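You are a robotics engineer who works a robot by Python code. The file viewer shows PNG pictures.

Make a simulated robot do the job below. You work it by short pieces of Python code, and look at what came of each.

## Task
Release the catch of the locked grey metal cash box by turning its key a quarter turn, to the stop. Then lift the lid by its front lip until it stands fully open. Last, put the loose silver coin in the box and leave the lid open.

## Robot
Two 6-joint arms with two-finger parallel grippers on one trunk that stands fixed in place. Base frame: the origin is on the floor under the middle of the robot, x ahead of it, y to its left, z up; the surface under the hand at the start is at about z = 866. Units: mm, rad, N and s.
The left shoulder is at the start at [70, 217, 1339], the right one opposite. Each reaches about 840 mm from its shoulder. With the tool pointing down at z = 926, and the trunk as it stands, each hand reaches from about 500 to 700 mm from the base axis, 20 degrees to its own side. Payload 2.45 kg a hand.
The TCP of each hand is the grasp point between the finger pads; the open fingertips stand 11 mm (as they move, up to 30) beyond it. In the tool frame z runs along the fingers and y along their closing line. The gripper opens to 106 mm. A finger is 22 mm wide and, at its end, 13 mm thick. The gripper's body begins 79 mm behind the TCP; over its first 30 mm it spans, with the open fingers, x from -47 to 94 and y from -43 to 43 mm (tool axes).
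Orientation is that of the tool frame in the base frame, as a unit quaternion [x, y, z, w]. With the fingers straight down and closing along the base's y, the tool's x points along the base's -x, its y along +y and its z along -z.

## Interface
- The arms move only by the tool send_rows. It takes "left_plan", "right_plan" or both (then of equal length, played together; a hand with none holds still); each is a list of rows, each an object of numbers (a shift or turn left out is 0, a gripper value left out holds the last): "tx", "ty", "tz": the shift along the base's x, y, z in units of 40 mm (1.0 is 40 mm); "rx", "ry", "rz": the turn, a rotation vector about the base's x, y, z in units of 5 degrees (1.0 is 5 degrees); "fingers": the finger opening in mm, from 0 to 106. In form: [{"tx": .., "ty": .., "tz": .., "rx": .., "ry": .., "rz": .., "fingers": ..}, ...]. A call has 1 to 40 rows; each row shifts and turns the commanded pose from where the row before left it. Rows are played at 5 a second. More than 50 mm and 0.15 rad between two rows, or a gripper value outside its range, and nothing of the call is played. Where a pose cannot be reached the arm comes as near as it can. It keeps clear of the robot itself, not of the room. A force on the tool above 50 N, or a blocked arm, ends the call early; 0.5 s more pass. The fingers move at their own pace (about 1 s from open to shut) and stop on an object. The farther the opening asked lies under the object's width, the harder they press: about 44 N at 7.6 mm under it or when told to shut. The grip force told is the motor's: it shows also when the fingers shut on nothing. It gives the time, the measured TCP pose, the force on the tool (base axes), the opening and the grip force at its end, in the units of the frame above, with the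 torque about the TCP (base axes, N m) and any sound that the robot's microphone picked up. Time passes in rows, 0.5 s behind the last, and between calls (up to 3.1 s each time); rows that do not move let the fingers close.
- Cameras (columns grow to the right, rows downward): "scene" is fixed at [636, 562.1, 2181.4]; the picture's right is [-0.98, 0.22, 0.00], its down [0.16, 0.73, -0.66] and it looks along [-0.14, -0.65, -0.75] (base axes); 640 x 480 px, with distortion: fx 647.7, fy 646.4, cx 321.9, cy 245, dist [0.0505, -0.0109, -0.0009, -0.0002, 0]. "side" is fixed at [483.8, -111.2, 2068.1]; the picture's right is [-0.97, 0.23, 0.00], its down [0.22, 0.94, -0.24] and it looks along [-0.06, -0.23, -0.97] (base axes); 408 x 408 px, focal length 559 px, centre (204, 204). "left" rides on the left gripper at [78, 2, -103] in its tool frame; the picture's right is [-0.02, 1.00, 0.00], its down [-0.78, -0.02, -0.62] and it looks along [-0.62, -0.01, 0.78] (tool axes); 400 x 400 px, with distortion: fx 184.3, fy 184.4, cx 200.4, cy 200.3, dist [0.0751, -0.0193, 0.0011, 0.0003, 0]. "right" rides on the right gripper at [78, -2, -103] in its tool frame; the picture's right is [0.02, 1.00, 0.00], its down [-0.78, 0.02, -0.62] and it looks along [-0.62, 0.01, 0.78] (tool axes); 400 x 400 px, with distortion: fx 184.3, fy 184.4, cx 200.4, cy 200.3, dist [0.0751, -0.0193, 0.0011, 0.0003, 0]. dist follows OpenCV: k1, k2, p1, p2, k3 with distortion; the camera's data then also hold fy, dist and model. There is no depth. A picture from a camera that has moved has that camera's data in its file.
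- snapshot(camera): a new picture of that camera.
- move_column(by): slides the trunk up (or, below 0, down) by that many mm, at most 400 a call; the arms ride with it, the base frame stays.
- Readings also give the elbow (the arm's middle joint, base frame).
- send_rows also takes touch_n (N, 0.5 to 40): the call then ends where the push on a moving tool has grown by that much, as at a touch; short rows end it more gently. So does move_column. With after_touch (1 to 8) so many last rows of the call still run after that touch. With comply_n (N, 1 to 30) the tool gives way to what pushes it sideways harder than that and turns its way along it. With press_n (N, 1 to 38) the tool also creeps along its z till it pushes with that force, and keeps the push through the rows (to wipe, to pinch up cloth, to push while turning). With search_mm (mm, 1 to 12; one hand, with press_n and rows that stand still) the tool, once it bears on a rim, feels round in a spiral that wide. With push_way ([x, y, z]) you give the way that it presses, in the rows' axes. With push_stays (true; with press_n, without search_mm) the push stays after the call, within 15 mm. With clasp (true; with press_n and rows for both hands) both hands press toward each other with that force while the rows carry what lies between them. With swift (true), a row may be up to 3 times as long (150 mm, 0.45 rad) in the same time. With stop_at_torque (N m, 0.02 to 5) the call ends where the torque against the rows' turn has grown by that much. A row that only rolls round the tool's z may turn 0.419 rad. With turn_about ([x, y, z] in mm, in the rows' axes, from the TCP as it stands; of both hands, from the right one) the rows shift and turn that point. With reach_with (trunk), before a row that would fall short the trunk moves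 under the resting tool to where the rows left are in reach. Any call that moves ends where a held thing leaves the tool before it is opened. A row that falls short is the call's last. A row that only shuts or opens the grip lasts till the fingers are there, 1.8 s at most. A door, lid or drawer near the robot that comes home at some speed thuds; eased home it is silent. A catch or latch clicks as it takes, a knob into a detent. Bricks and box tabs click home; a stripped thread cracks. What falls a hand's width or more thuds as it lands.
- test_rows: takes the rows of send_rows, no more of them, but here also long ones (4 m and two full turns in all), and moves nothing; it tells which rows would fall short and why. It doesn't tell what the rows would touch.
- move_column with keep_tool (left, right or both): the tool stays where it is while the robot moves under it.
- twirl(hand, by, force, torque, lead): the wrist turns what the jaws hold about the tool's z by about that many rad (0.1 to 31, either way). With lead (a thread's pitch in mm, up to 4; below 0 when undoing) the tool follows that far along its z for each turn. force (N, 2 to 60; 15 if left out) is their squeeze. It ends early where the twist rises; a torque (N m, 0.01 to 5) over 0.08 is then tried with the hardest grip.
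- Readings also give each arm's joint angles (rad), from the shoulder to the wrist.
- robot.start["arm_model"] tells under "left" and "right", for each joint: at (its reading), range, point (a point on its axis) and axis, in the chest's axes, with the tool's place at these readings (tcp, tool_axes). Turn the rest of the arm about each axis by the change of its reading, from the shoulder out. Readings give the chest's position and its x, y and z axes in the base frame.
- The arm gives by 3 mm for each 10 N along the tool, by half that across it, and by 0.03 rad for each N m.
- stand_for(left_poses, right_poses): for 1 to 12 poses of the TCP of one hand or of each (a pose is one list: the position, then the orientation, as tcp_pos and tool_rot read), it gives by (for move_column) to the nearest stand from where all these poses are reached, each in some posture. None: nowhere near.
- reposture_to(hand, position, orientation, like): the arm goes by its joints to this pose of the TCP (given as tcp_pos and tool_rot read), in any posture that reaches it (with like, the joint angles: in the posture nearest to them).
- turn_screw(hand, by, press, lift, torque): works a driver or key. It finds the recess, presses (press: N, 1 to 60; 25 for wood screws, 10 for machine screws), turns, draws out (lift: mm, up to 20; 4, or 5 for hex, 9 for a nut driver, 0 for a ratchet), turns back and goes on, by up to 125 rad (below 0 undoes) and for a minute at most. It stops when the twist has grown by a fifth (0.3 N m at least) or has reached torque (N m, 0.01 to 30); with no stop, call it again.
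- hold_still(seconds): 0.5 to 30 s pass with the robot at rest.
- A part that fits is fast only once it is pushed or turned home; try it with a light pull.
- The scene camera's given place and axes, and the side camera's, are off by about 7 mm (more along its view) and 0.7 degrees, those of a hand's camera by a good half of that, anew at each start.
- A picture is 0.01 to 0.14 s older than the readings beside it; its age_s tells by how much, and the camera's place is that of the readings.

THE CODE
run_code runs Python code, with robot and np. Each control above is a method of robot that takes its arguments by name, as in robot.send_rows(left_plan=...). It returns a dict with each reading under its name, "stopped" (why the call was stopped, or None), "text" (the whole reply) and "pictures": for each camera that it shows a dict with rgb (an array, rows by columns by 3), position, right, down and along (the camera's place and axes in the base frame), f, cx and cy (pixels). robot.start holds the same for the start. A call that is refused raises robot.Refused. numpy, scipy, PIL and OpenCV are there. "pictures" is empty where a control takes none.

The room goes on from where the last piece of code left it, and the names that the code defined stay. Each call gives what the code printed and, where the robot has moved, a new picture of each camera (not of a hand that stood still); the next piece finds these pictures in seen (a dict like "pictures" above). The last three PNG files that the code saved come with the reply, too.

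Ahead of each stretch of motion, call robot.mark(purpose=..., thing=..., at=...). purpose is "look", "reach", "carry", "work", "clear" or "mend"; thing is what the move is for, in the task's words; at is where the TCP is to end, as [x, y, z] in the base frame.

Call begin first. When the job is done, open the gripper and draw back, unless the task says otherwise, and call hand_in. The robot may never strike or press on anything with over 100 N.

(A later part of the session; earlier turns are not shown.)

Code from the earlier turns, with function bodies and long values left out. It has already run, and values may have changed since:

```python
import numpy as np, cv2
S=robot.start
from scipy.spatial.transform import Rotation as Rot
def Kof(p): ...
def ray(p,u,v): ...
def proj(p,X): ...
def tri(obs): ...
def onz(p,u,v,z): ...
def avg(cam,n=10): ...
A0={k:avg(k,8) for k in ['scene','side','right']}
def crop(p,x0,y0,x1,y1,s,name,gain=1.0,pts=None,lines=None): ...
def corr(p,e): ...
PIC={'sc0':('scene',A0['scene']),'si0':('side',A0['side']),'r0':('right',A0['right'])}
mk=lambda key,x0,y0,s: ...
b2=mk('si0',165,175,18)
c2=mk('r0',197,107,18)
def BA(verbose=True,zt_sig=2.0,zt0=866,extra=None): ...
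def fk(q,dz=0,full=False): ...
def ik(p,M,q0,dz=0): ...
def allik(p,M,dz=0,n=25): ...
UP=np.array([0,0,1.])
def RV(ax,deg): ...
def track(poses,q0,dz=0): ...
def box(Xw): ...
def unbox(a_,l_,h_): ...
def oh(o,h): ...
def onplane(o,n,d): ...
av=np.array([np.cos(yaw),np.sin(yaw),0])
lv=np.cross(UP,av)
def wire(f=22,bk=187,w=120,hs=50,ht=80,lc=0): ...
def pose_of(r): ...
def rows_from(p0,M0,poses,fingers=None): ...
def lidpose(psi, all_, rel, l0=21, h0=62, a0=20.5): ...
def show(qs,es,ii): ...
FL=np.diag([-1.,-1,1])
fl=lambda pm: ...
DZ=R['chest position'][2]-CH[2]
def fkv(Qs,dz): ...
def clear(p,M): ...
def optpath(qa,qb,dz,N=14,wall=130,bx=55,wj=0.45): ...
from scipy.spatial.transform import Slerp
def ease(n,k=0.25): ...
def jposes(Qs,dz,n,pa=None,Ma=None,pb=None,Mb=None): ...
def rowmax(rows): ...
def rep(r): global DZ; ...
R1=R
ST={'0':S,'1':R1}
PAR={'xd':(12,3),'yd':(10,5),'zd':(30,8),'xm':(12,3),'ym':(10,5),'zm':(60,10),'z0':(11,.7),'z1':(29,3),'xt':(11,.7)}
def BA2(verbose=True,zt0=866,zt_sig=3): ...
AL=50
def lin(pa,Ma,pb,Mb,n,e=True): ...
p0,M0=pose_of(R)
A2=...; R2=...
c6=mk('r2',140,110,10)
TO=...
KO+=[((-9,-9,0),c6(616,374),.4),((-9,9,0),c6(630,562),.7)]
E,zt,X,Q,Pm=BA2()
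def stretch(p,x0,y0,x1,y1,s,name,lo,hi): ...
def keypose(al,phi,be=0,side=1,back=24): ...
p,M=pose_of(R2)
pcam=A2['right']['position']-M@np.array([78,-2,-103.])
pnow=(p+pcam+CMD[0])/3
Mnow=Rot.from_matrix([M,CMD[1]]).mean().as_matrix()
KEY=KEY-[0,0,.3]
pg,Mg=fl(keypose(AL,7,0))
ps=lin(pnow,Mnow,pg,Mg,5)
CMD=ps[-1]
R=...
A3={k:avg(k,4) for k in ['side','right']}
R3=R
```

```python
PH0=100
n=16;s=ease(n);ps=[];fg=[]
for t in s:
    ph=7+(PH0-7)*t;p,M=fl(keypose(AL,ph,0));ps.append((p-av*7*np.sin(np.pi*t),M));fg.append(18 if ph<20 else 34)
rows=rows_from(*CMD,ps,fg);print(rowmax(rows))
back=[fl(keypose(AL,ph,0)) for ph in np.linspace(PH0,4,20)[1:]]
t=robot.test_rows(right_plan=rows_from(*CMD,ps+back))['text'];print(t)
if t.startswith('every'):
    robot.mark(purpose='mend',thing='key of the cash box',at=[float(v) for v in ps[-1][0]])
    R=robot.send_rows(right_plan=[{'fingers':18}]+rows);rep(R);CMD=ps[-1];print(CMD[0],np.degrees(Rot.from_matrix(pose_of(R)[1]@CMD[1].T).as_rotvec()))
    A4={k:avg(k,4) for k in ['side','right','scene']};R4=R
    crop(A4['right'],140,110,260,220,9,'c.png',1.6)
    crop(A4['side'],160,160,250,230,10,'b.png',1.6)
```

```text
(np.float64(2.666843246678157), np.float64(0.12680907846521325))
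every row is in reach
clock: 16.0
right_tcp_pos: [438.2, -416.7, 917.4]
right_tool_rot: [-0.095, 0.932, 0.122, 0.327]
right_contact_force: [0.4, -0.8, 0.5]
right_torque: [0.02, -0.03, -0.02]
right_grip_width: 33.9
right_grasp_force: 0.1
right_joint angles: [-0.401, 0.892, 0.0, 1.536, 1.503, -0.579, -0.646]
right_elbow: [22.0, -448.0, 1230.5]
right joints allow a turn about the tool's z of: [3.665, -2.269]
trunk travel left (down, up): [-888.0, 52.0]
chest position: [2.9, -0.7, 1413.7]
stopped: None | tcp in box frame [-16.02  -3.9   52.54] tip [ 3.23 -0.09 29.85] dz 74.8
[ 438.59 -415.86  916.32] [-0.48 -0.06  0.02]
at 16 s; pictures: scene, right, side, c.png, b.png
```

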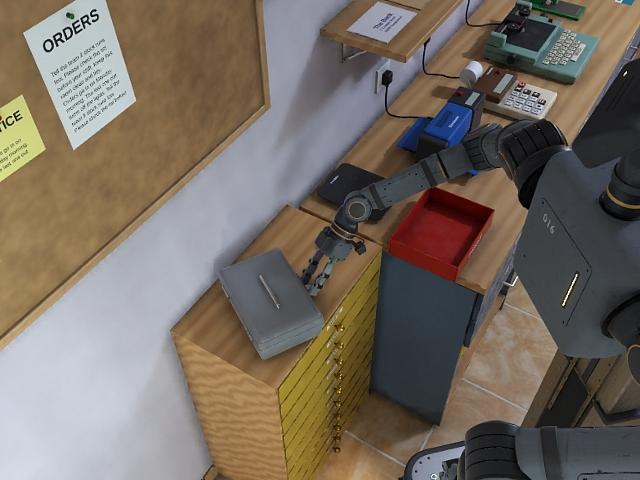

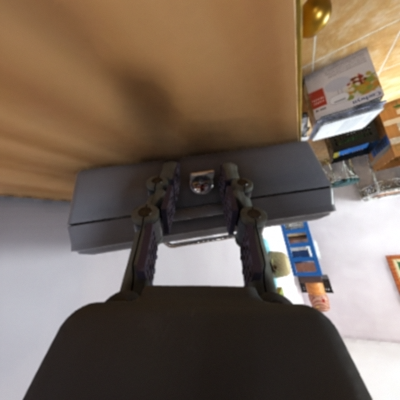

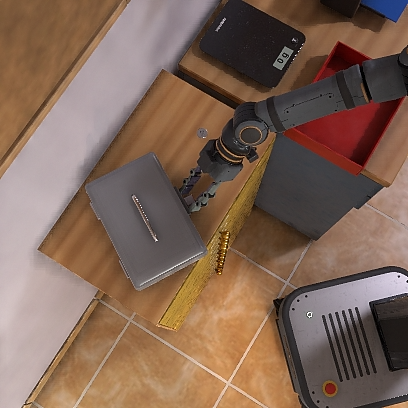

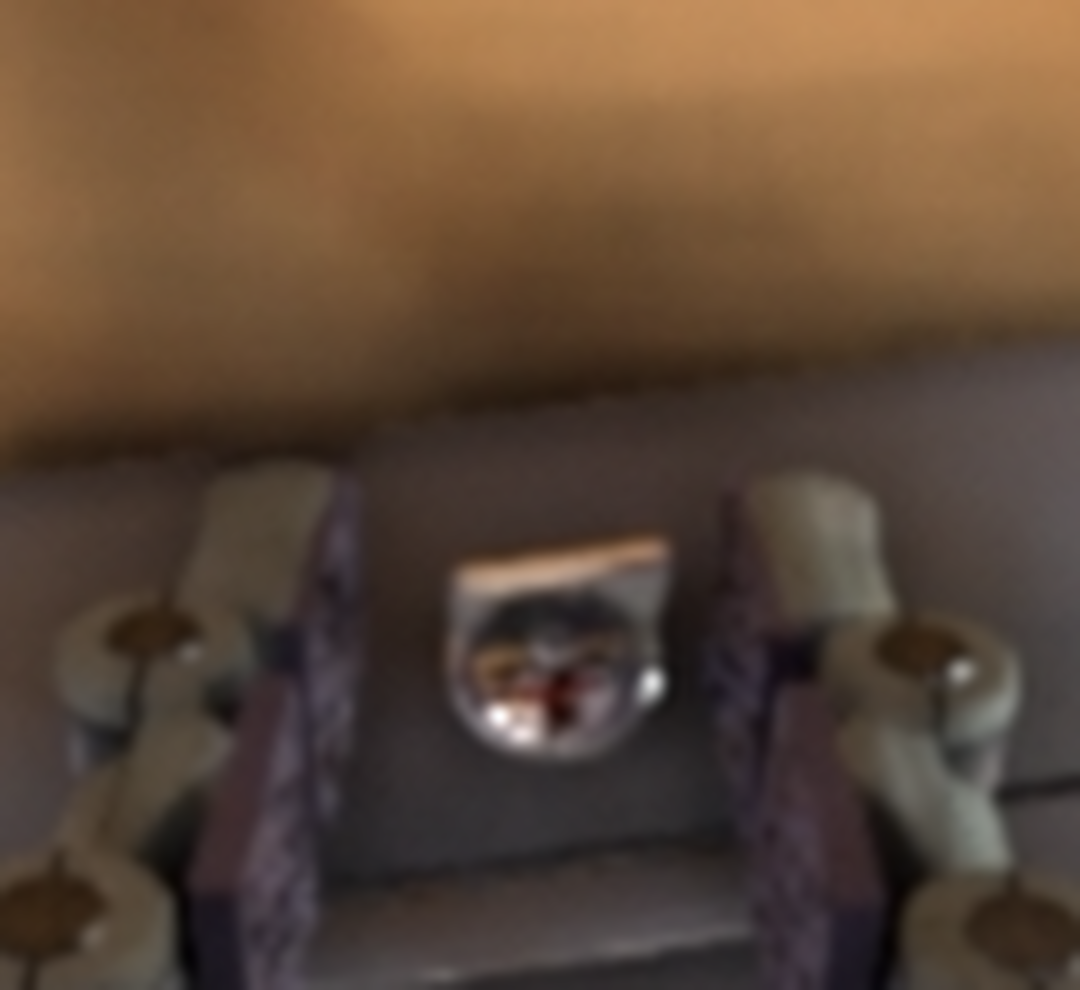

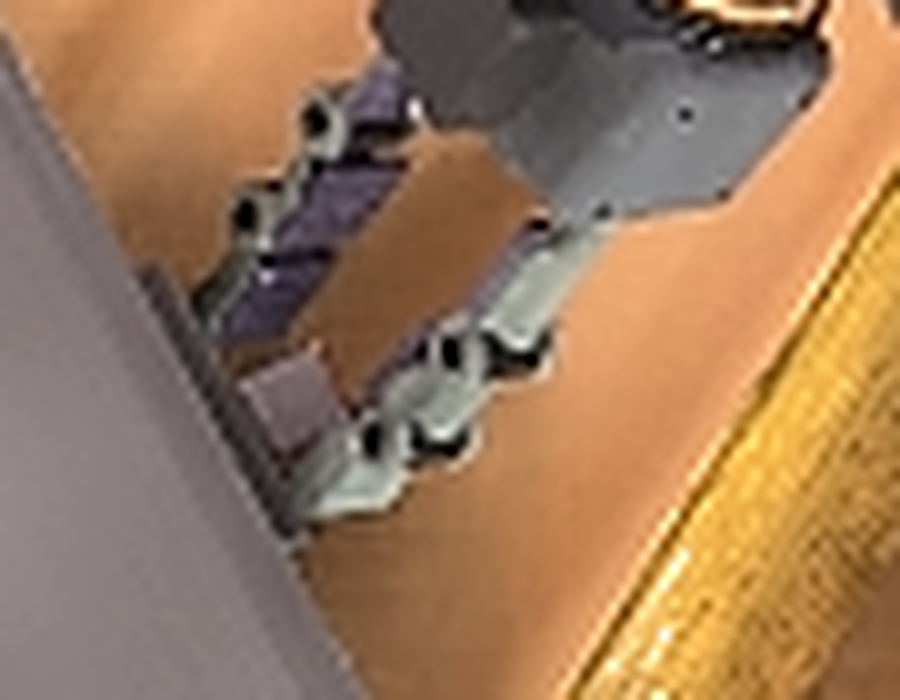

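```python
def cam_in_tool(q,st,dzt=0):
    p,M=pose_of(st);return M.T@(q['position']-p)+[0,0,dzt],M.T@np.stack([q['right'],q['down'],q['along']],1)
L_=[cam_in_tool(Q['r1'],R1,29.7-Pm['z1']),cam_in_tool(Q['r2'],R2,29.7-Pm['z2']),cam_in_tool(Q['r0'],S,11-Pm['z0'])]
for l in L_: print(l[0],l[1][:,2])
CT=np.mean([l[0] for l in L_],0);CR=Rot.from_matrix([l[1] for l in L_]).mean().as_matrix()
def handcam(pic,p=np.zeros(3),M=np.eye(3)):
    q=dict(pic);q['position']=p+M@CT;q['right'],q['down'],q['along']=(M@CR).T;return q
for nm,A_,R_ in [('3',A3,R3),('4',A4,R4)]:
    p,M=pose_of(R_);print(nm,M.T@(A_['right']['position']-p))
Q['r4']=handcam(A4['right'],*pose_of(R4));Q['r4c']=handcam(A4['right'],*CMD);Q['r4t']=handcam(A4['right'])
for k in ['r4','r4c']:
    c7=mk(k,140,110,9)
    print(k,'bow corners',onplane(c7(456,579),av,-9),onplane(c7(670,546),av,-9),'collar',onplane(c7(556,668),av,18))
c7=mk('r4t',140,110,9)
for q in [(153,634),(925,647)]:
    o,r=ray(Q['r4t'],*c7(*q)[1:]);print(o+r*(12-o[0])/r[0])
```

```text
[  82.76   -1.27 -110.02] [-0.63  0.02  0.78]
[  81.82   -1.59 -109.13] [-0.63  0.02  0.78]
[  82.21   -1.93 -108.9 ] [-0.63  0.02  0.78]
3 [  76.23   -1.54 -102.92]
4 [  76.56   -2.93 -101.35]
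r4 bow corners [-9.   -8.07 33.78] [-9.   11.21 33.45] collar [18.    1.4  35.46]
r4c bow corners [-9.   -7.22 32.9 ] [-9.   11.97 32.73] collar [18.    2.19 34.64]
[ 12.   -29.61  -1.04]
[12.   30.   -0.51]
at 16 s; pictures: none, as the robot has not moved
```

```python
KEY=KEY+2.1*lv
pg,Mg=fl(keypose(AL,PH0,0))
robot.mark(purpose='reach',thing='key of the cash box',at=[float(v) for v in pg])
rows=rows_from(*CMD,[(pg,Mg)],24)+[{'fingers':12},{},{}]
R=robot.send_rows(right_plan=rows);rep(R);CMD=(pg,Mg)
def keytorque(r):
    p,M=pose_of(r);F=np.array(r.get('right_mean force',r['right_contact_force']));T=np.array(r['right_torque'])+np.cross((p-KEY)/1000,F)
    z=M[:,2];print('F(a,l,up)',np.array([F@av,F@lv,F[2]]),'T about key',np.array([T@av,T@lv,T[2]]),'phi %.1f'%np.degrees(np.arctan2(-z[2],-z@lv)))
keytorque(R)
A5=avg('right',4);crop(A5,150,130,250,220,9,'c.png',2.0)
```

```text
clock: 17.2
right_tcp_pos: [438.1, -415.5, 916.6]
right_tool_rot: [-0.095, 0.933, 0.123, 0.326]
right_contact_force: [-0.5, 0.3, 0.2]
right_mean force: [-0.14, -0.47, 0.62]
right_torque: [0.0, 0.0, -0.01]
right_grip_width: 20.0
right_grasp_force: 43.9
right_joint angles: [-0.403, 0.89, 0.0, 1.541, 1.494, -0.579, -0.637]
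right_elbow: [22.0, -448.0, 1230.5]
right joints allow a turn about the tool's z of: [3.665, -2.269]
trunk travel left (down, up): [-888.0, 52.0]
chest position: [2.7, -0.4, 1413.7]
stopped: None | tcp in box frame [-15.81  -4.81  51.74] tip [ 3.39 -0.95 29.02] dz 74.8
F(a,l,up) [-0.26 -0.42  0.62] T about key [ 0.    0.01 -0.  ] phi 99.7
at 17 s; pictures: scene, right, side, c.png
```

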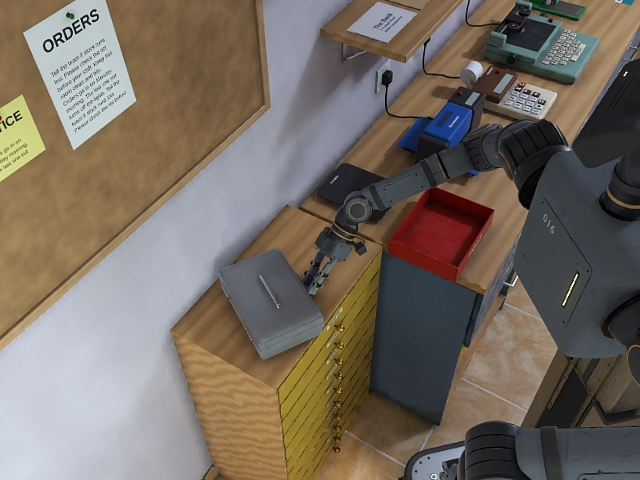

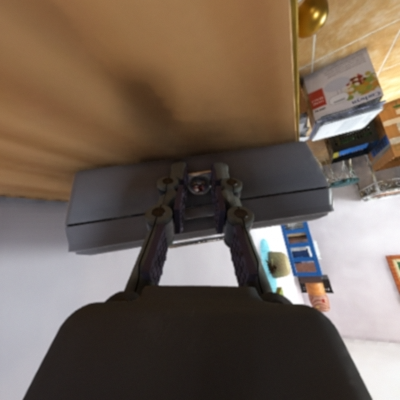

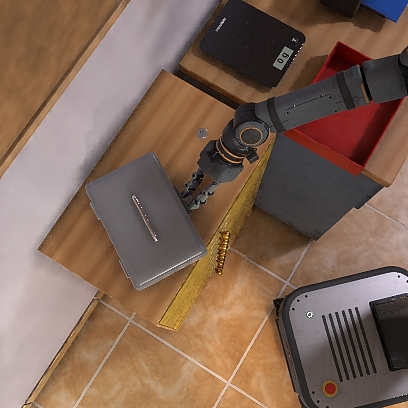

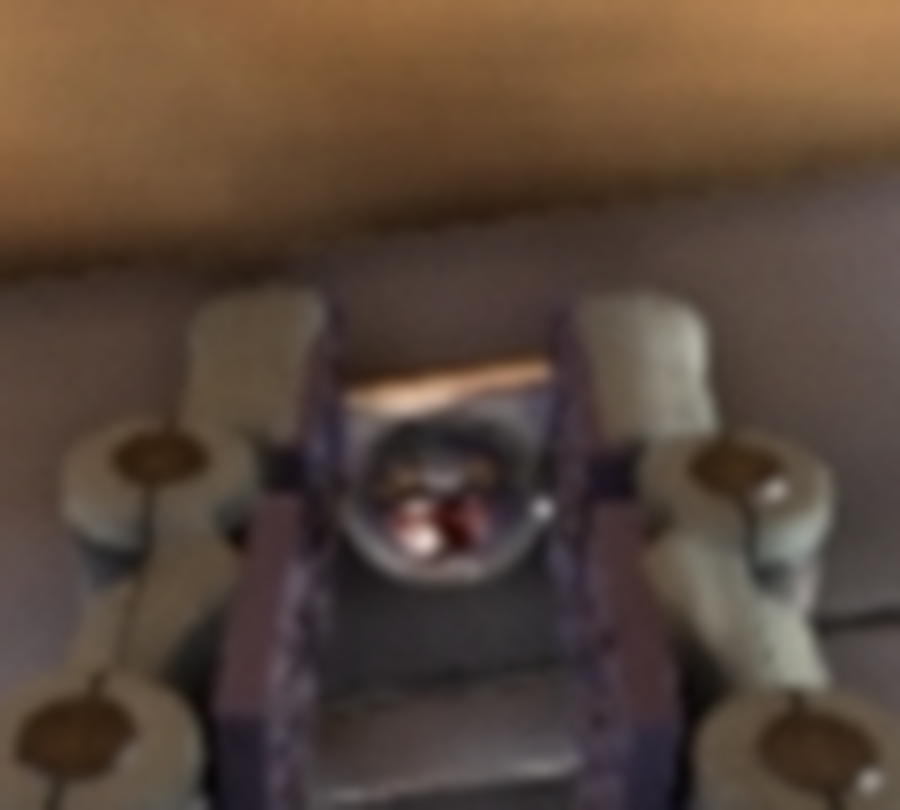

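```python
phs=PH0-np.cumsum([1.5,2,2.5,3,3.5]+[4]*8+[3,2.5])
ps=[fl(keypose(AL,ph,0)) for ph in phs];print(phs)
robot.mark(purpose='work',thing='key of the cash box',at=[float(v) for v in keypose(AL,10,0)[0]])
R=robot.send_rows(right_plan=rows_from(*CMD,ps),stop_at_torque=0.35);rep(R);keytorque(R)
if R['stopped'] is None: CMD=ps[-1]
A5=avg('right',4);crop(A5,150,130,250,220,9,'c.png',2.0)
```

```text
[98.5 96.5 94.  91.  87.5 83.5 79.5 75.5 71.5 67.5 63.5 59.5 55.5 52.5 50. ]
clock: 20.6
right_tcp_pos: [433.9, -401.2, 913.4]
right_tool_rot: [-0.227, 0.86, -0.28, 0.36]
right_contact_force: [-1.5, -2.8, 1.5]
right_torque: [-0.07, -0.18, -0.26]
right_grip_width: 20.0
right_grasp_force: 43.5
right_joint angles: [-0.483, 0.45, 0.0, 1.763, -0.431, -0.534, 0.154]
right_elbow: [-28.6, -344.5, 1163.5]
right joints allow a turn about the tool's z of: [2.793, -3.142]
trunk travel left (down, up): [-888.0, 52.0]
chest position: [2.0, -1.0, 1414.0]
stopped: None | tcp in box frame [-16.14  10.09  48.54] tip [ 3.01 -4.97 31.03] dz 75.1
F(a,l,up) [-2.18 -2.31  1.5 ] T about key [-0.06 -0.16 -0.2 ] phi 49.3
at 21 s; pictures: scene, right, side, c.png
```

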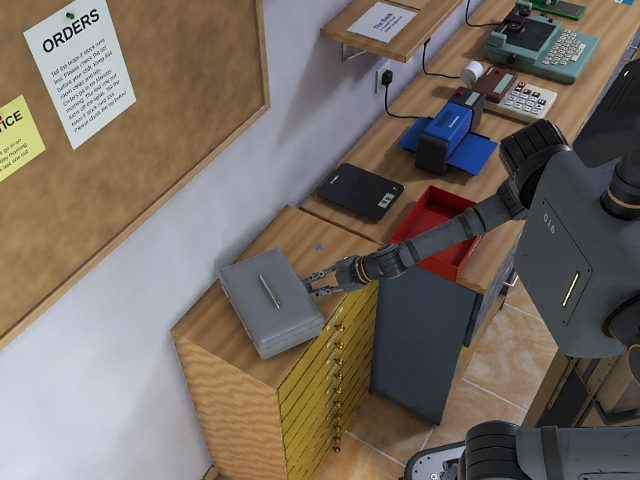

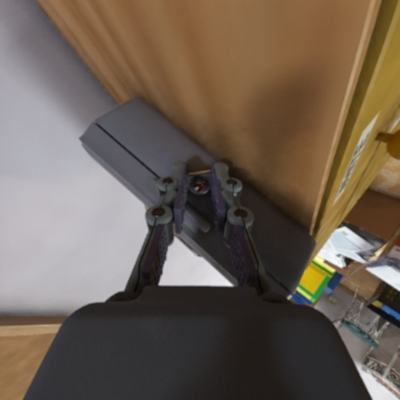

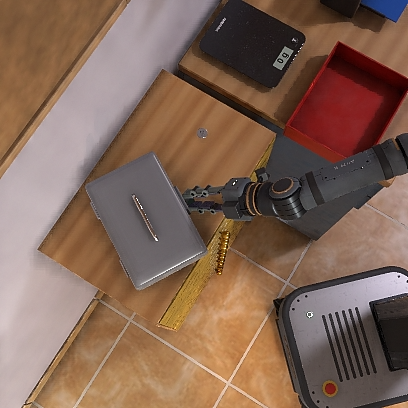

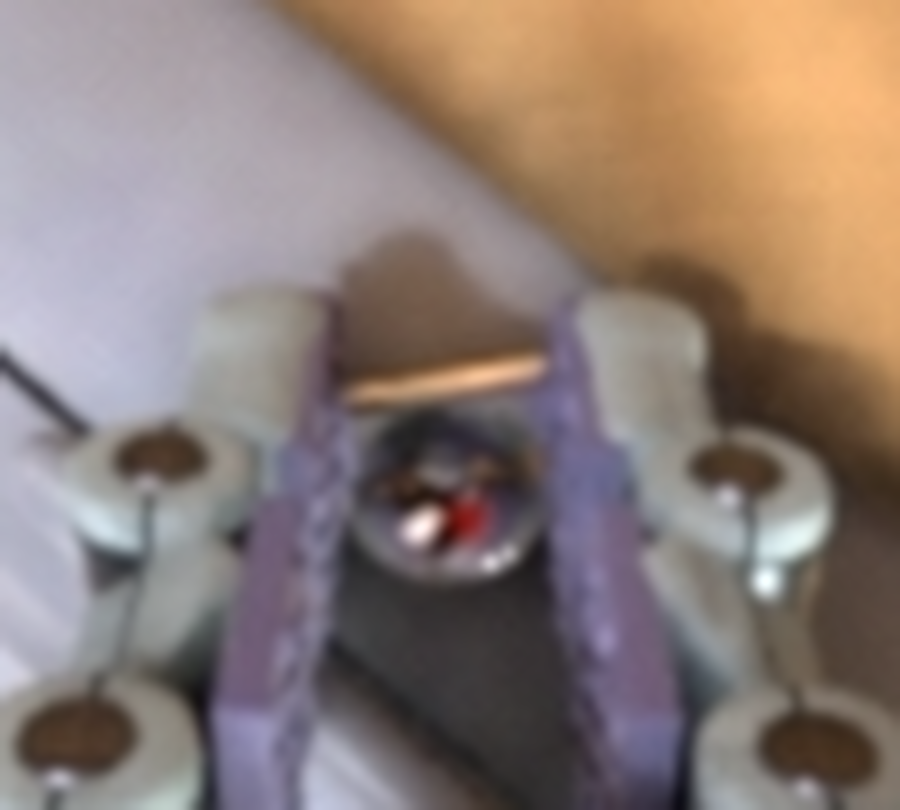

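```python
phs=50-np.cumsum([2,3]+[4]*6+[3,2.5,2,1.5]+[1]*7)
ps=[fl(keypose(AL,ph,0)) for ph in phs];print(phs)
ps=[(p-0.4*lv,M) for p,M in ps]
robot.mark(purpose='work',thing='key of the cash box',at=[float(v) for v in keypose(AL,9,0)[0]])
R=robot.send_rows(right_plan=rows_from(*CMD,ps),stop_at_torque=0.3);rep(R);keytorque(R)
if R['stopped'] is None: CMD=ps[-1]
A5=avg('right',4);R5=R;crop(A5,140,120,260,220,9,'c.png',1.7)
```

```text
[48.  45.  41.  37.  33.  29.  25.  21.  18.  15.5 13.5 12.  11.  10.   9.   8.   7.   6.   5. ]
clock: 25.2
right_tcp_pos: [431.5, -396.0, 900.5]
right_tool_rot: [-0.318, 0.659, -0.594, 0.334]
right_contact_force: [-1.8, -0.6, 0.2]
right_torque: [0.25, 0.08, -0.05]
right_grip_width: 20.0
right_grasp_force: 44.0
right_joint angles: [-0.314, 0.127, 0.0, 1.272, -2.098, -0.754, 0.937]
right_elbow: [6.0, -256.6, 1126.9]
right joints allow a turn about the tool's z of: [1.92, -3.84]
trunk travel left (down, up): [-888.0, 52.0]
chest position: [3.2, 1.2, 1415.0]
stopped: None | tcp in box frame [-17.1   15.73  35.64] tip [ 2.14 -7.19 33.51] dz 76.1
F(a,l,up) [-1.89 -0.11  0.2 ] T about key [ 0.27  0.01 -0.02] phi 5.3
at 25 s; pictures: scene, right, side, c.png
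```

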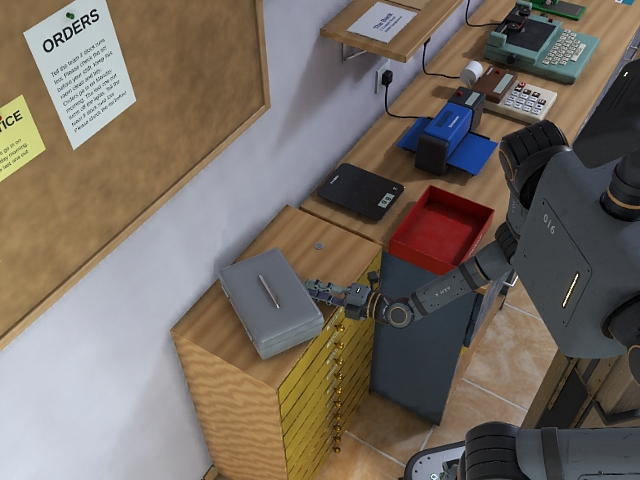

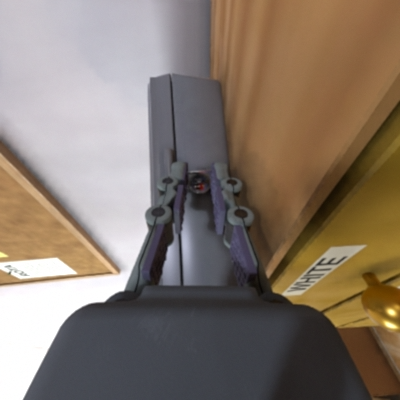

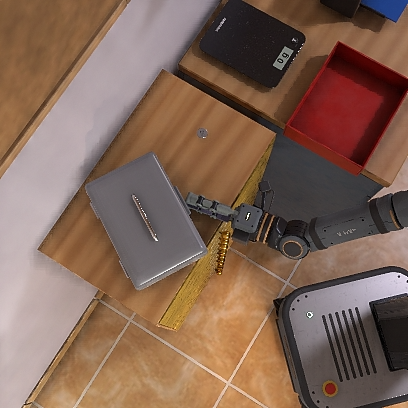

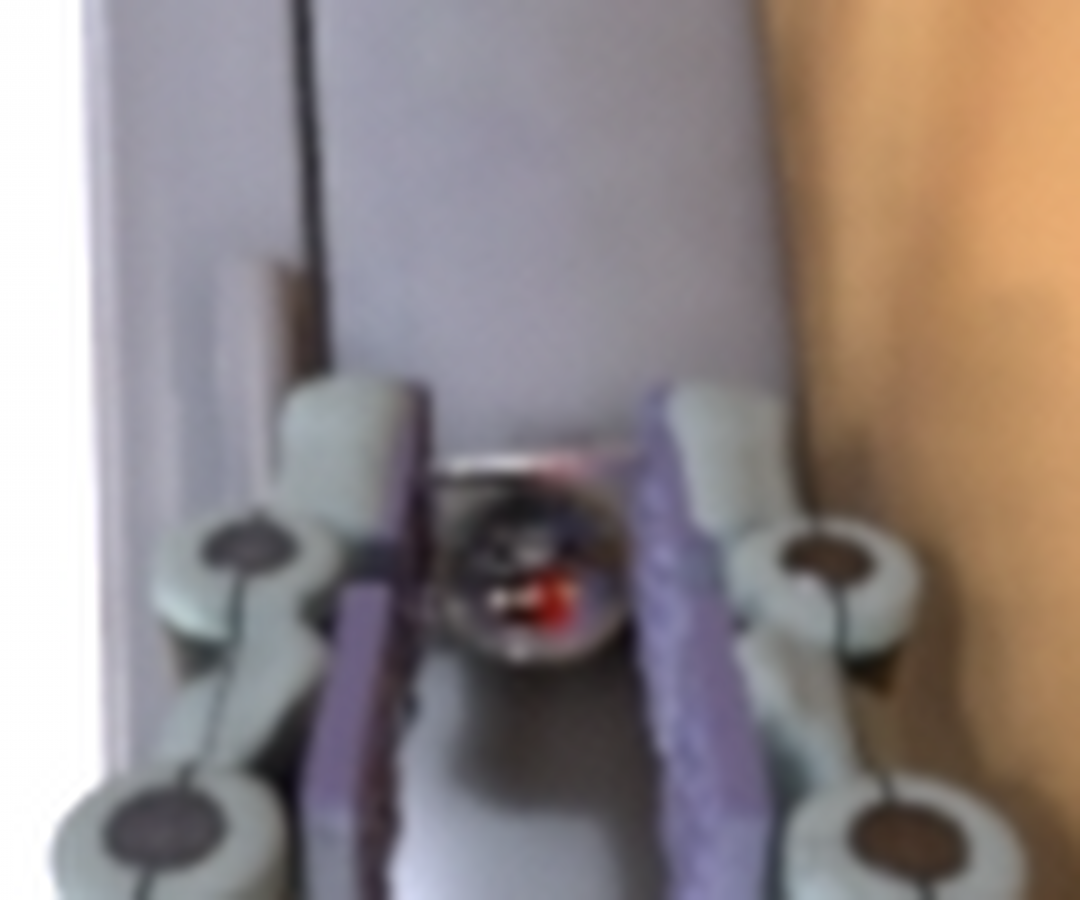

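```python
TIP=29.7
HINGE=unbox(189,0,55.5)
Q['r5']=handcam(A5,*pose_of(R5));Q['r5c']=handcam(A5,*CMD);Q['r3']=handcam(A3['right'],*pose_of(R3));Q['r2h']=handcam(A2['right'],*pose_of(R2))
for k in ['r5','r5c']:
    c8=mk(k,140,120,9);print(k,'lip',[onplane(c8(*q),av,14.3) for q in [(215,262),(275,262)]],'seam',onplane(c8(301,10),av,22),onplane(c8(320,340),av,22),'bow',onplane(c8(540,463),av,-9.5))
# lip's lower right outer corner from several views
obs=[(Q['r5'],)+mk(0,140,120,9)(275,260)[1:],(Q['r2h'],)+c6(362,302)[1:],(Q['r3'],)+mk(0,150,110,9)(172,366)[1:],(Q['si0'],)+b2(205,200)[1:],(Q['r0'],)+c2(220,555)[1:]]
Xl,e=tri(obs);print('lip corner',box(Xl),e)
c7=mk('r4',140,110,9);print('r4 lip top edge',onplane(c7(600,958),av,14.3),'low edge',onplane(c7(560,858),av,14.3),'seam',onplane(c7(1050,787),av,22))
def lidpose(psi,all_,rel,l0=19,h0=61,a0=21):
    M=np.stack([lv,UP,av],1)
    M=RV(lv,psi+rel)@RV(UP,-all_)@M
    tip=HINGE+RV(lv,psi)@(unbox(a0-11*abs(np.sin(np.radians(all_))),l0,h0)-HINGE)
    return tip-TIP*M[:,2],M@FL
for all_ in [15,18,22,26]:
    pl=[lidpose(ps_,all_,0) for ps_ in range(0,116,5)]
    qs,es=track(pl,R['right_joint angles'],DZ)
    w,_=clear(np.array([p for p,M in pl]),np.array([M for p,M in pl]))
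    print('lid',all_,'min|q6| %.2f'%np.abs(qs[:,5]).min(),'max dq',np.abs(np.diff(qs,axis=0)).max(0),'wall',w[[12,16,18,20,22]],'err',es[-5:]);show(qs,es,[0,4,8,18,20,22])
```

```text
r5 lip [array([ 14.3 , -38.05,  65.  ]), array([ 14.3 , -37.66,  58.72])] seam [ 22.   -71.89  55.  ] [ 22.   -32.13  55.17] bow [-9.5  -4.78 33.53]
r5c lip [array([ 14.3 , -34.63,  64.36]), array([ 14.3 , -34.3 ,  58.15])] seam [ 22.   -68.17  54.71] [ 22.   -28.89  54.59] bow [-9.5  -1.98 33.06]
lip corner [ 13.86 -36.39  58.74] [1.14 2.66 1.24 1.13 0.59]
r4 lip top edge [14.3  -1.15 66.52] low edge [14.3  -3.55 56.04] seam [22.   49.29 54.79]
lid 15 min|q6| 0.22 max dq [0.34 0.14 0.   0.64 0.78 0.22 0.71] wall [173.08 120.37  92.46  64.63  37.72] err [0.   0.01 0.12 0.24 0.35]
    -0.42  0.40  1.28 -2.86 -0.68  1.72 | -0.64  0.74  1.84 -1.33 -0.22  0.38 | -0.51  1.06  2.09  0.18 -0.66 -0.83 |  0.83  0.13  1.11 -0.17 -1.85 -1.98 |  1.32  0.07  0.19 -0.29 -1.59 -1.92 |  1.31  0.03  0.19 -0.34 -1.57 -1.93 err 0.349
lid 18 min|q6| 0.26 max dq [0.27 0.13 0.   0.52 0.72 0.2  0.66] wall [180.7  127.62  99.39  71.24  44.04] err [0.   0.   0.11 0.22 0.34]
    -0.41  0.38  1.27 -2.83 -0.69  1.68 | -0.63  0.69  1.86 -1.20 -0.26  0.20 | -0.48  0.96  2.11  0.12 -0.73 -0.89 |  0.81  0.10  1.14 -0.23 -1.84 -1.98 |  1.24  0.05  0.35 -0.34 -1.64 -1.92 |  1.30  0.02  0.19 -0.39 -1.57 -1.92 err 0.335
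lid 22 min|q6| 0.29 max dq [0.23 0.11 0.   0.43 0.62 0.18 0.58] wall [181.88 137.43 108.83  80.33  52.77] err [0.   0.   0.09 0.2  0.32]
    -0.41  0.34  1.30 -2.73 -0.67  1.56 | -0.62  0.61  1.88 -1.11 -0.31  0.04 | -0.45  0.82  2.12  0.03 -0.82 -0.96 |  0.79  0.07  1.17 -0.32 -1.82 -1.99 |  1.15  0.02  0.48 -0.41 -1.68 -1.93 |  1.29 -0.00  0.19 -0.46 -1.56 -1.91 err 0.317
lid 26 min|q6| 0.33 max dq [0.2  0.1  0.   0.38 0.54 0.16 0.51] wall [183.01 147.35 118.47  89.66  61.82] err [0.   0.   0.08 0.19 0.3 ]
    -0.41  0.30  1.32 -2.63 -0.66  1.44 | -0.60  0.53  1.89 -1.08 -0.36 -0.07 | -0.42  0.69  2.13 -0.07 -0.88 -1.03 |  0.76  0.04  1.20 -0.42 -1.80 -1.99 |  1.10 -0.00  0.56 -0.49 -1.69 -1.93 |  1.28 -0.03  0.19 -0.53 -1.55 -1.89 err 0.300
at 25 s; pictures: none, as the robot has not moved
```

```python
ALL=20;LP=dict(l0=18,h0=61.2,a0=21.3)
pl0,Ml0=lidpose(0,ALL,0,**LP)
tipf=box(pl0+TIP*Ml0[:,2]);tip0=box(CMD[0]+TIP*CMD[1][:,2]);print(tip0,tipf)
Mup=RV(CMD[1][:,0],-3)@CMD[1];print(Mup[:,2],CMD[1][:,2])
sl=Slerp([0,1],Rot.from_matrix([Mup,Ml0]))
wp=[(tip0+[0,0,.5],None,25),((1,-1.5,34.4),0,25),((-4,4.5,35),.02,25),((-9,11.5,36),.1,25),((-11,17.5,40),.3,22),((-10,20,48),.55,18),((-6,20,56),.8,18),((-1,19,60.5),.96,18),((4,18,61.2),1,18),((8,18,61.2),1,18)]
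ps=[];fg=[]
for t,s_,f in wp:
    M=RV(CMD[1][:,0],-1.5)@CMD[1] if s_ is None else sl(s_).as_matrix()
    ps.append((unbox(*t)-TIP*M[:,2],M));fg.append(f)
rows=rows_from(*CMD,ps,fg);print(rowmax(rows))
arc=[lidpose(x,ALL,0,**LP) for x in np.arange(0,97,4)]
t=robot.test_rows(right_plan=rows_from(*CMD,ps+arc))['text'];print(t)
if t.startswith('every') and Mup[2,2]<CMD[1][2,2]:
    robot.mark(purpose='reach',thing='front lip of the lid',at=[float(v) for v in pl0])
    R=robot.send_rows(right_plan=[{'fingers':24}]+rows);rep(R);CMD=ps[-1];print(CMD[0])
    A6={k:avg(k,4) for k in ['side','right']};R6=R
    crop(A6['right'],140,110,270,220,8,'c.png',1.6)
    crop(A6['side'],165,165,255,235,10,'b.png',1.6)
```

```text
[ 3.66 -4.75 32.98] [17.54 18.   61.2 ]
[ 0.82 -0.56 -0.12] [ 0.82 -0.57 -0.07]
(np.float64(8.6124419500775), np.float64(0.13453061171791994))
every row is in reach
clock: 28.1
right_tcp_pos: [425.9, -387.2, 927.0]
right_tool_rot: [0.478, -0.52, 0.525, -0.475]
right_contact_force: [0.1, -0.1, 0.1]
right_torque: [-0.03, 0.02, 0.02]
right_grip_width: 17.6
right_grasp_force: 0.1
right_joint angles: [-0.438, 0.374, 0.0, 1.302, -2.756, -0.691, 1.609]
right_elbow: [-21.9, -324.5, 1154.6]
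right joints allow a turn about the tool's z of: [1.396, -4.538]
trunk travel left (down, up): [-888.0, 52.0]
chest position: [3.0, 1.4, 1415.0]
stopped: None | tcp in box frame [-20.21  25.69  62.14] tip [ 7.63 15.35 62.21] dz 76.1
[ 425.55 -384.74  926.06]
at 28 s; pictures: scene, right, side, c.png, b.png
```

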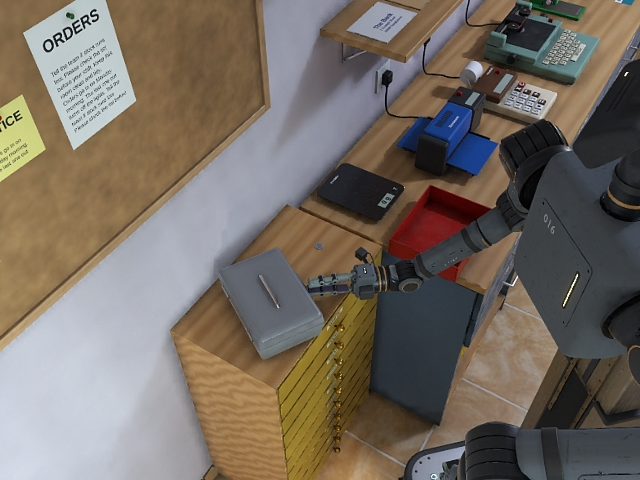

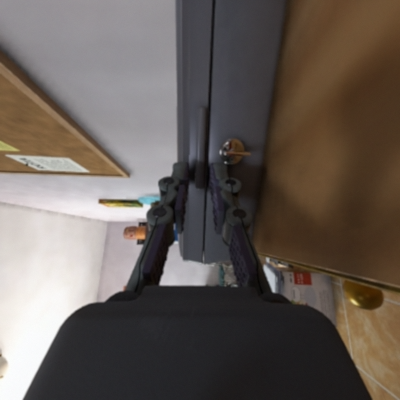

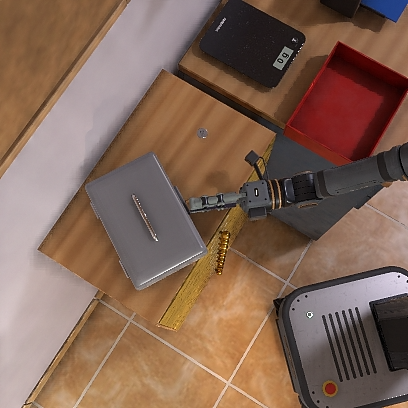

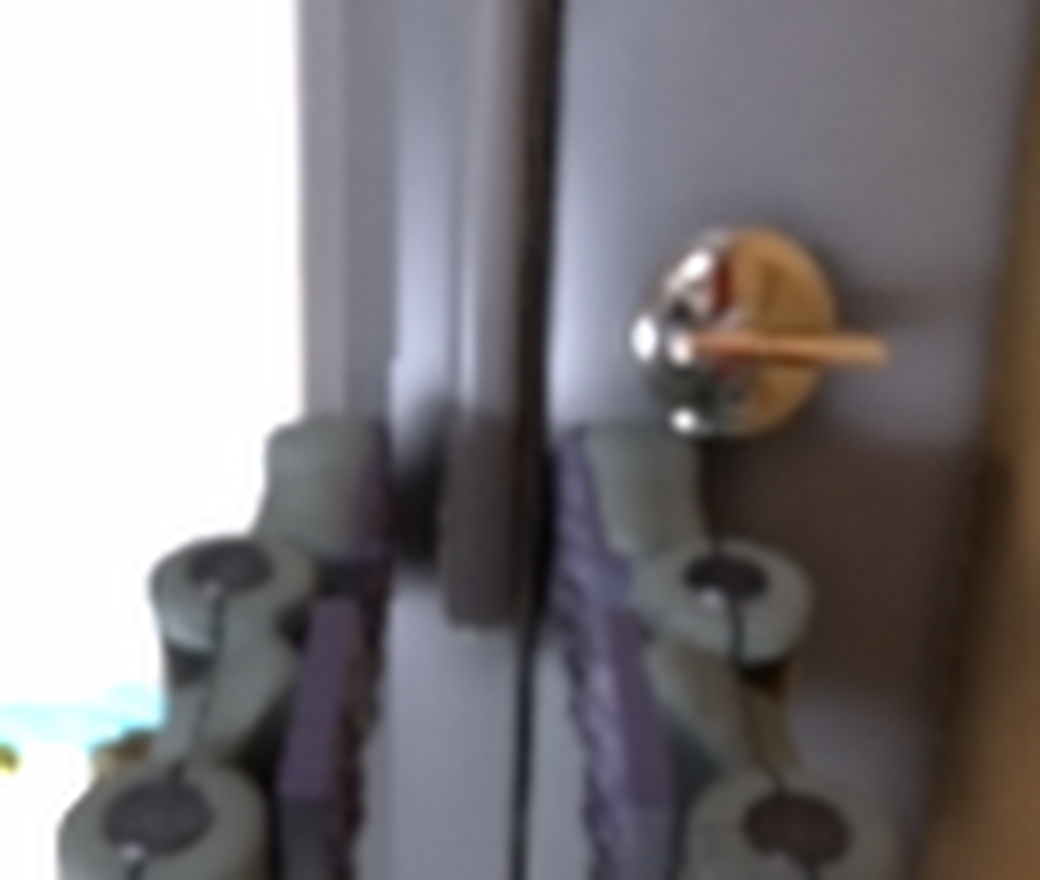

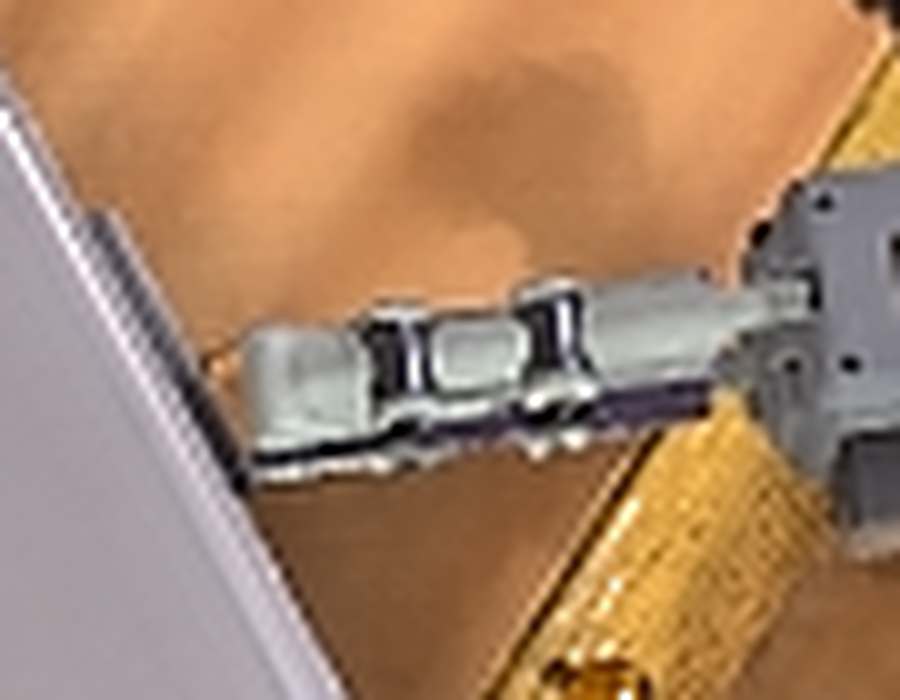

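```python
LP=dict(l0=18.5,h0=60.7,a0=21.6)
pl0,Ml0=lidpose(0,ALL,0,**LP)
robot.mark(purpose='reach',thing='front lip of the lid',at=[float(v) for v in pl0])
ps=lin(*CMD,pl0,Ml0,4)
R=robot.send_rows(right_plan=rows_from(*CMD,ps),touch_n=3);rep(R)
if R['stopped'] is None:
    CMD=ps[-1]
    R=robot.send_rows(right_plan=[{'fingers':3},{},{}]);rep(R)
A7={k:avg(k,4) for k in ['side','right','scene']};R7=R
crop(A7['right'],140,110,270,220,8,'c.png',1.8)
crop(A7['side'],165,165,255,235,10,'b.png',1.6)
```

```text
clock: 29.7
right_tcp_pos: [432.5, -383.8, 926.5]
right_tool_rot: [0.478, -0.52, 0.525, -0.475]
right_contact_force: [0.2, 0.3, -0.1]
right_torque: [0.02, 0.02, -0.02]
right_grip_width: 17.6
right_grasp_force: 0.1
right_joint angles: [-0.421, 0.365, 0.0, 1.295, -2.765, -0.679, 1.607]
right_elbow: [-17.0, -322.7, 1148.3]
right joints allow a turn about the tool's z of: [1.396, -4.538]
trunk travel left (down, up): [-888.0, 52.0]
chest position: [3.0, 1.1, 1415.0]
stopped in row 4 (right hand): the force on the tool changed by as much as was asked; the commanded pose now lies on the row's line, as far along as the tool got
stopped: stopped in row 4 (right hand): the force on the tool changed by as much as was asked; the commanded pose now lies on the row's line, as far along as the tool got | tcp in box frame [-12.96  27.25  61.64] tip [14.89 16.91 61.71] dz 76.1
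at 30 s; pictures: scene, right, side, c.png, b.png
```

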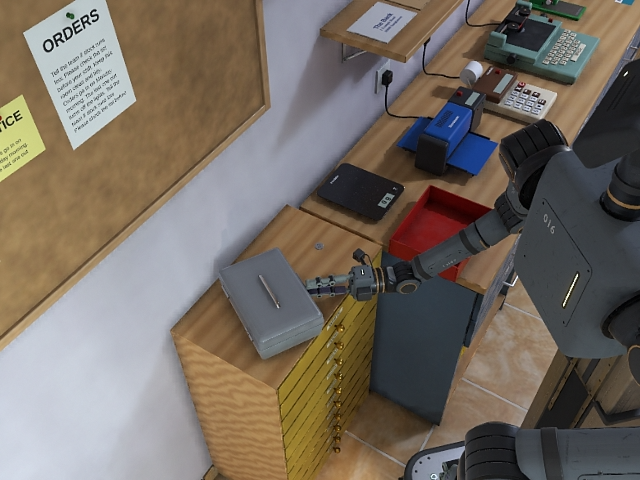

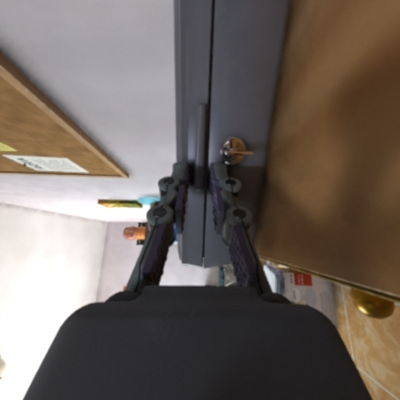

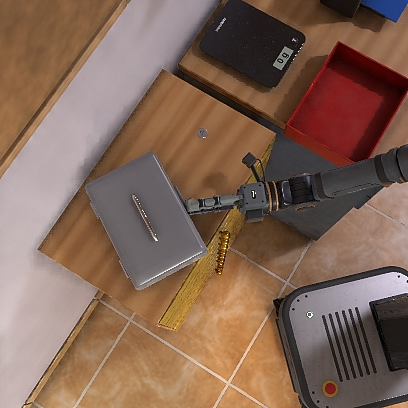

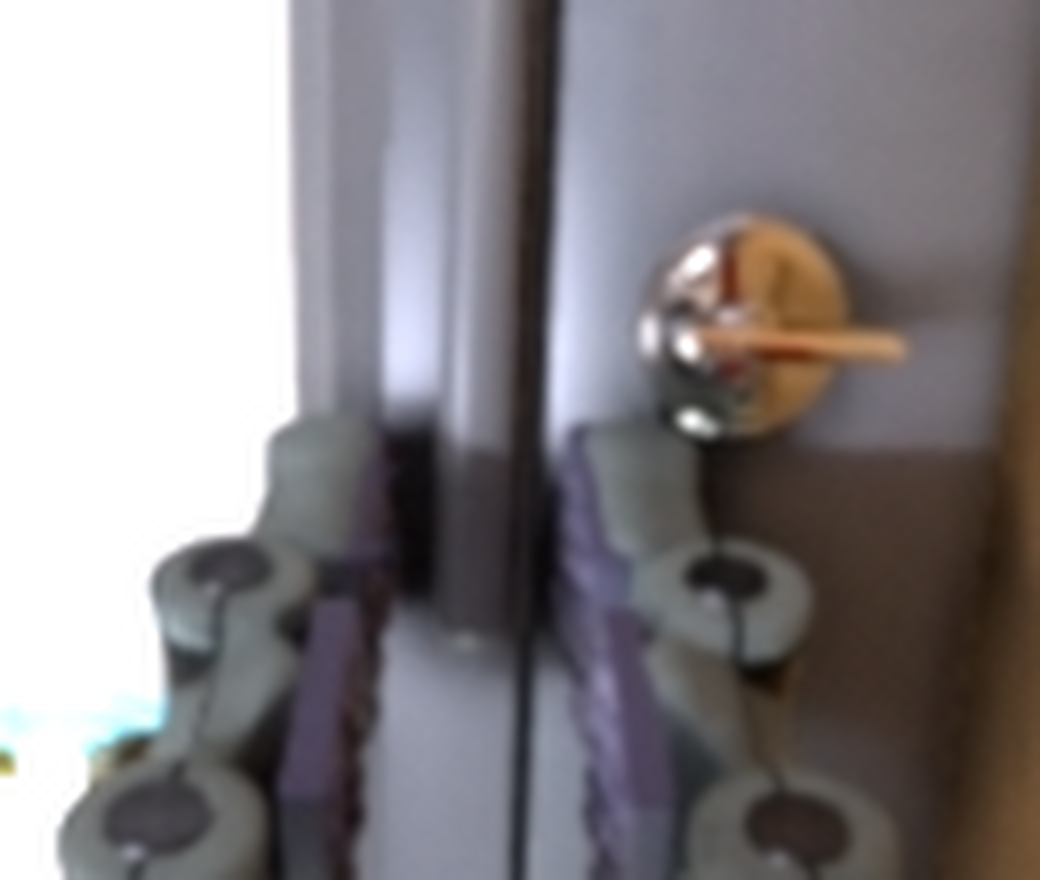

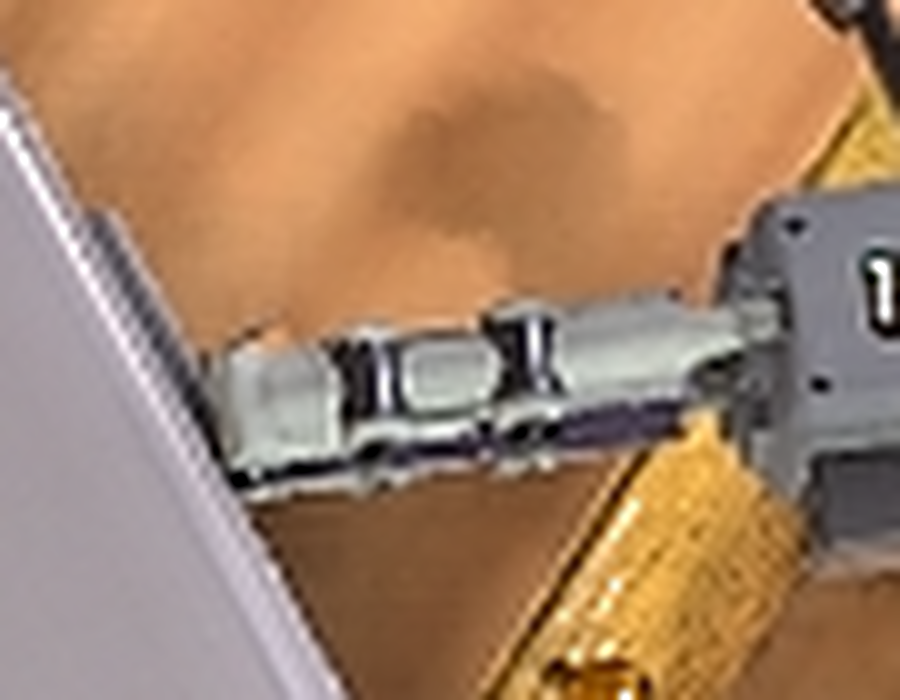

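```python
R=robot.send_rows(right_plan=[dict(tx=float(.7*av[0]/40),ty=float(.7*av[1]/40),fingers=3),{},{}]);rep(R)
A8={k:avg(k,4) for k in ['side','right','scene']};R8=R
crop(A8['right'],160,130,240,210,12,'c.png',2.0)
# has the box shifted?
def shift(im0,im1,x0,y0,x1,y1):
    g=lambda p:cv2.cvtColor(p['rgbf'].astype(np.float32),cv2.COLOR_RGB2GRAY)[y0:y1,x0:x1]
    W=np.eye(2,3,dtype=np.float32);cv2.findTransformECC(g(im0),g(im1),W,cv2.MOTION_TRANSLATION,(3,100,1e-6),None,1);return W[:,2]
print([shift(A0['side'],A8['side'],*b_)*2.1 for b_ in [(125,188,165,248),(80,175,105,215),(125,270,150,298),(140,145,165,170)]])
```

```text
clock: 30.8
right_tcp_pos: [432.9, -384.1, 926.8]
right_tool_rot: [0.477, -0.522, 0.523, -0.476]
right_contact_force: [-0.3, -0.4, 0.6]
right_mean force: [-0.62, -0.88, -0.18]
right_torque: [0.09, 0.02, 0.01]
right_grip_width: 8.0
right_grasp_force: 34.9
right_joint angles: [-0.421, 0.365, 0.0, 1.297, -2.763, -0.675, 1.609]
right_elbow: [-17.0, -322.7, 1148.3]
right joints allow a turn about the tool's z of: [1.396, -4.538]
trunk travel left (down, up): [-888.0, 52.0]
chest position: [3.0, 0.8, 1415.0]
stopped: None | tcp in box frame [-12.65  26.86  61.94] tip [15.19 16.52 61.94] dz 76.1
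[array([-0.16, -0.12], dtype=float32), array([-0.46,  0.32], dtype=float32), array([-0.33, -0.33], dtype=float32), array([-0.05,  0.13], dtype=float32)]
at 31 s; pictures: scene, right, side, c.png
```

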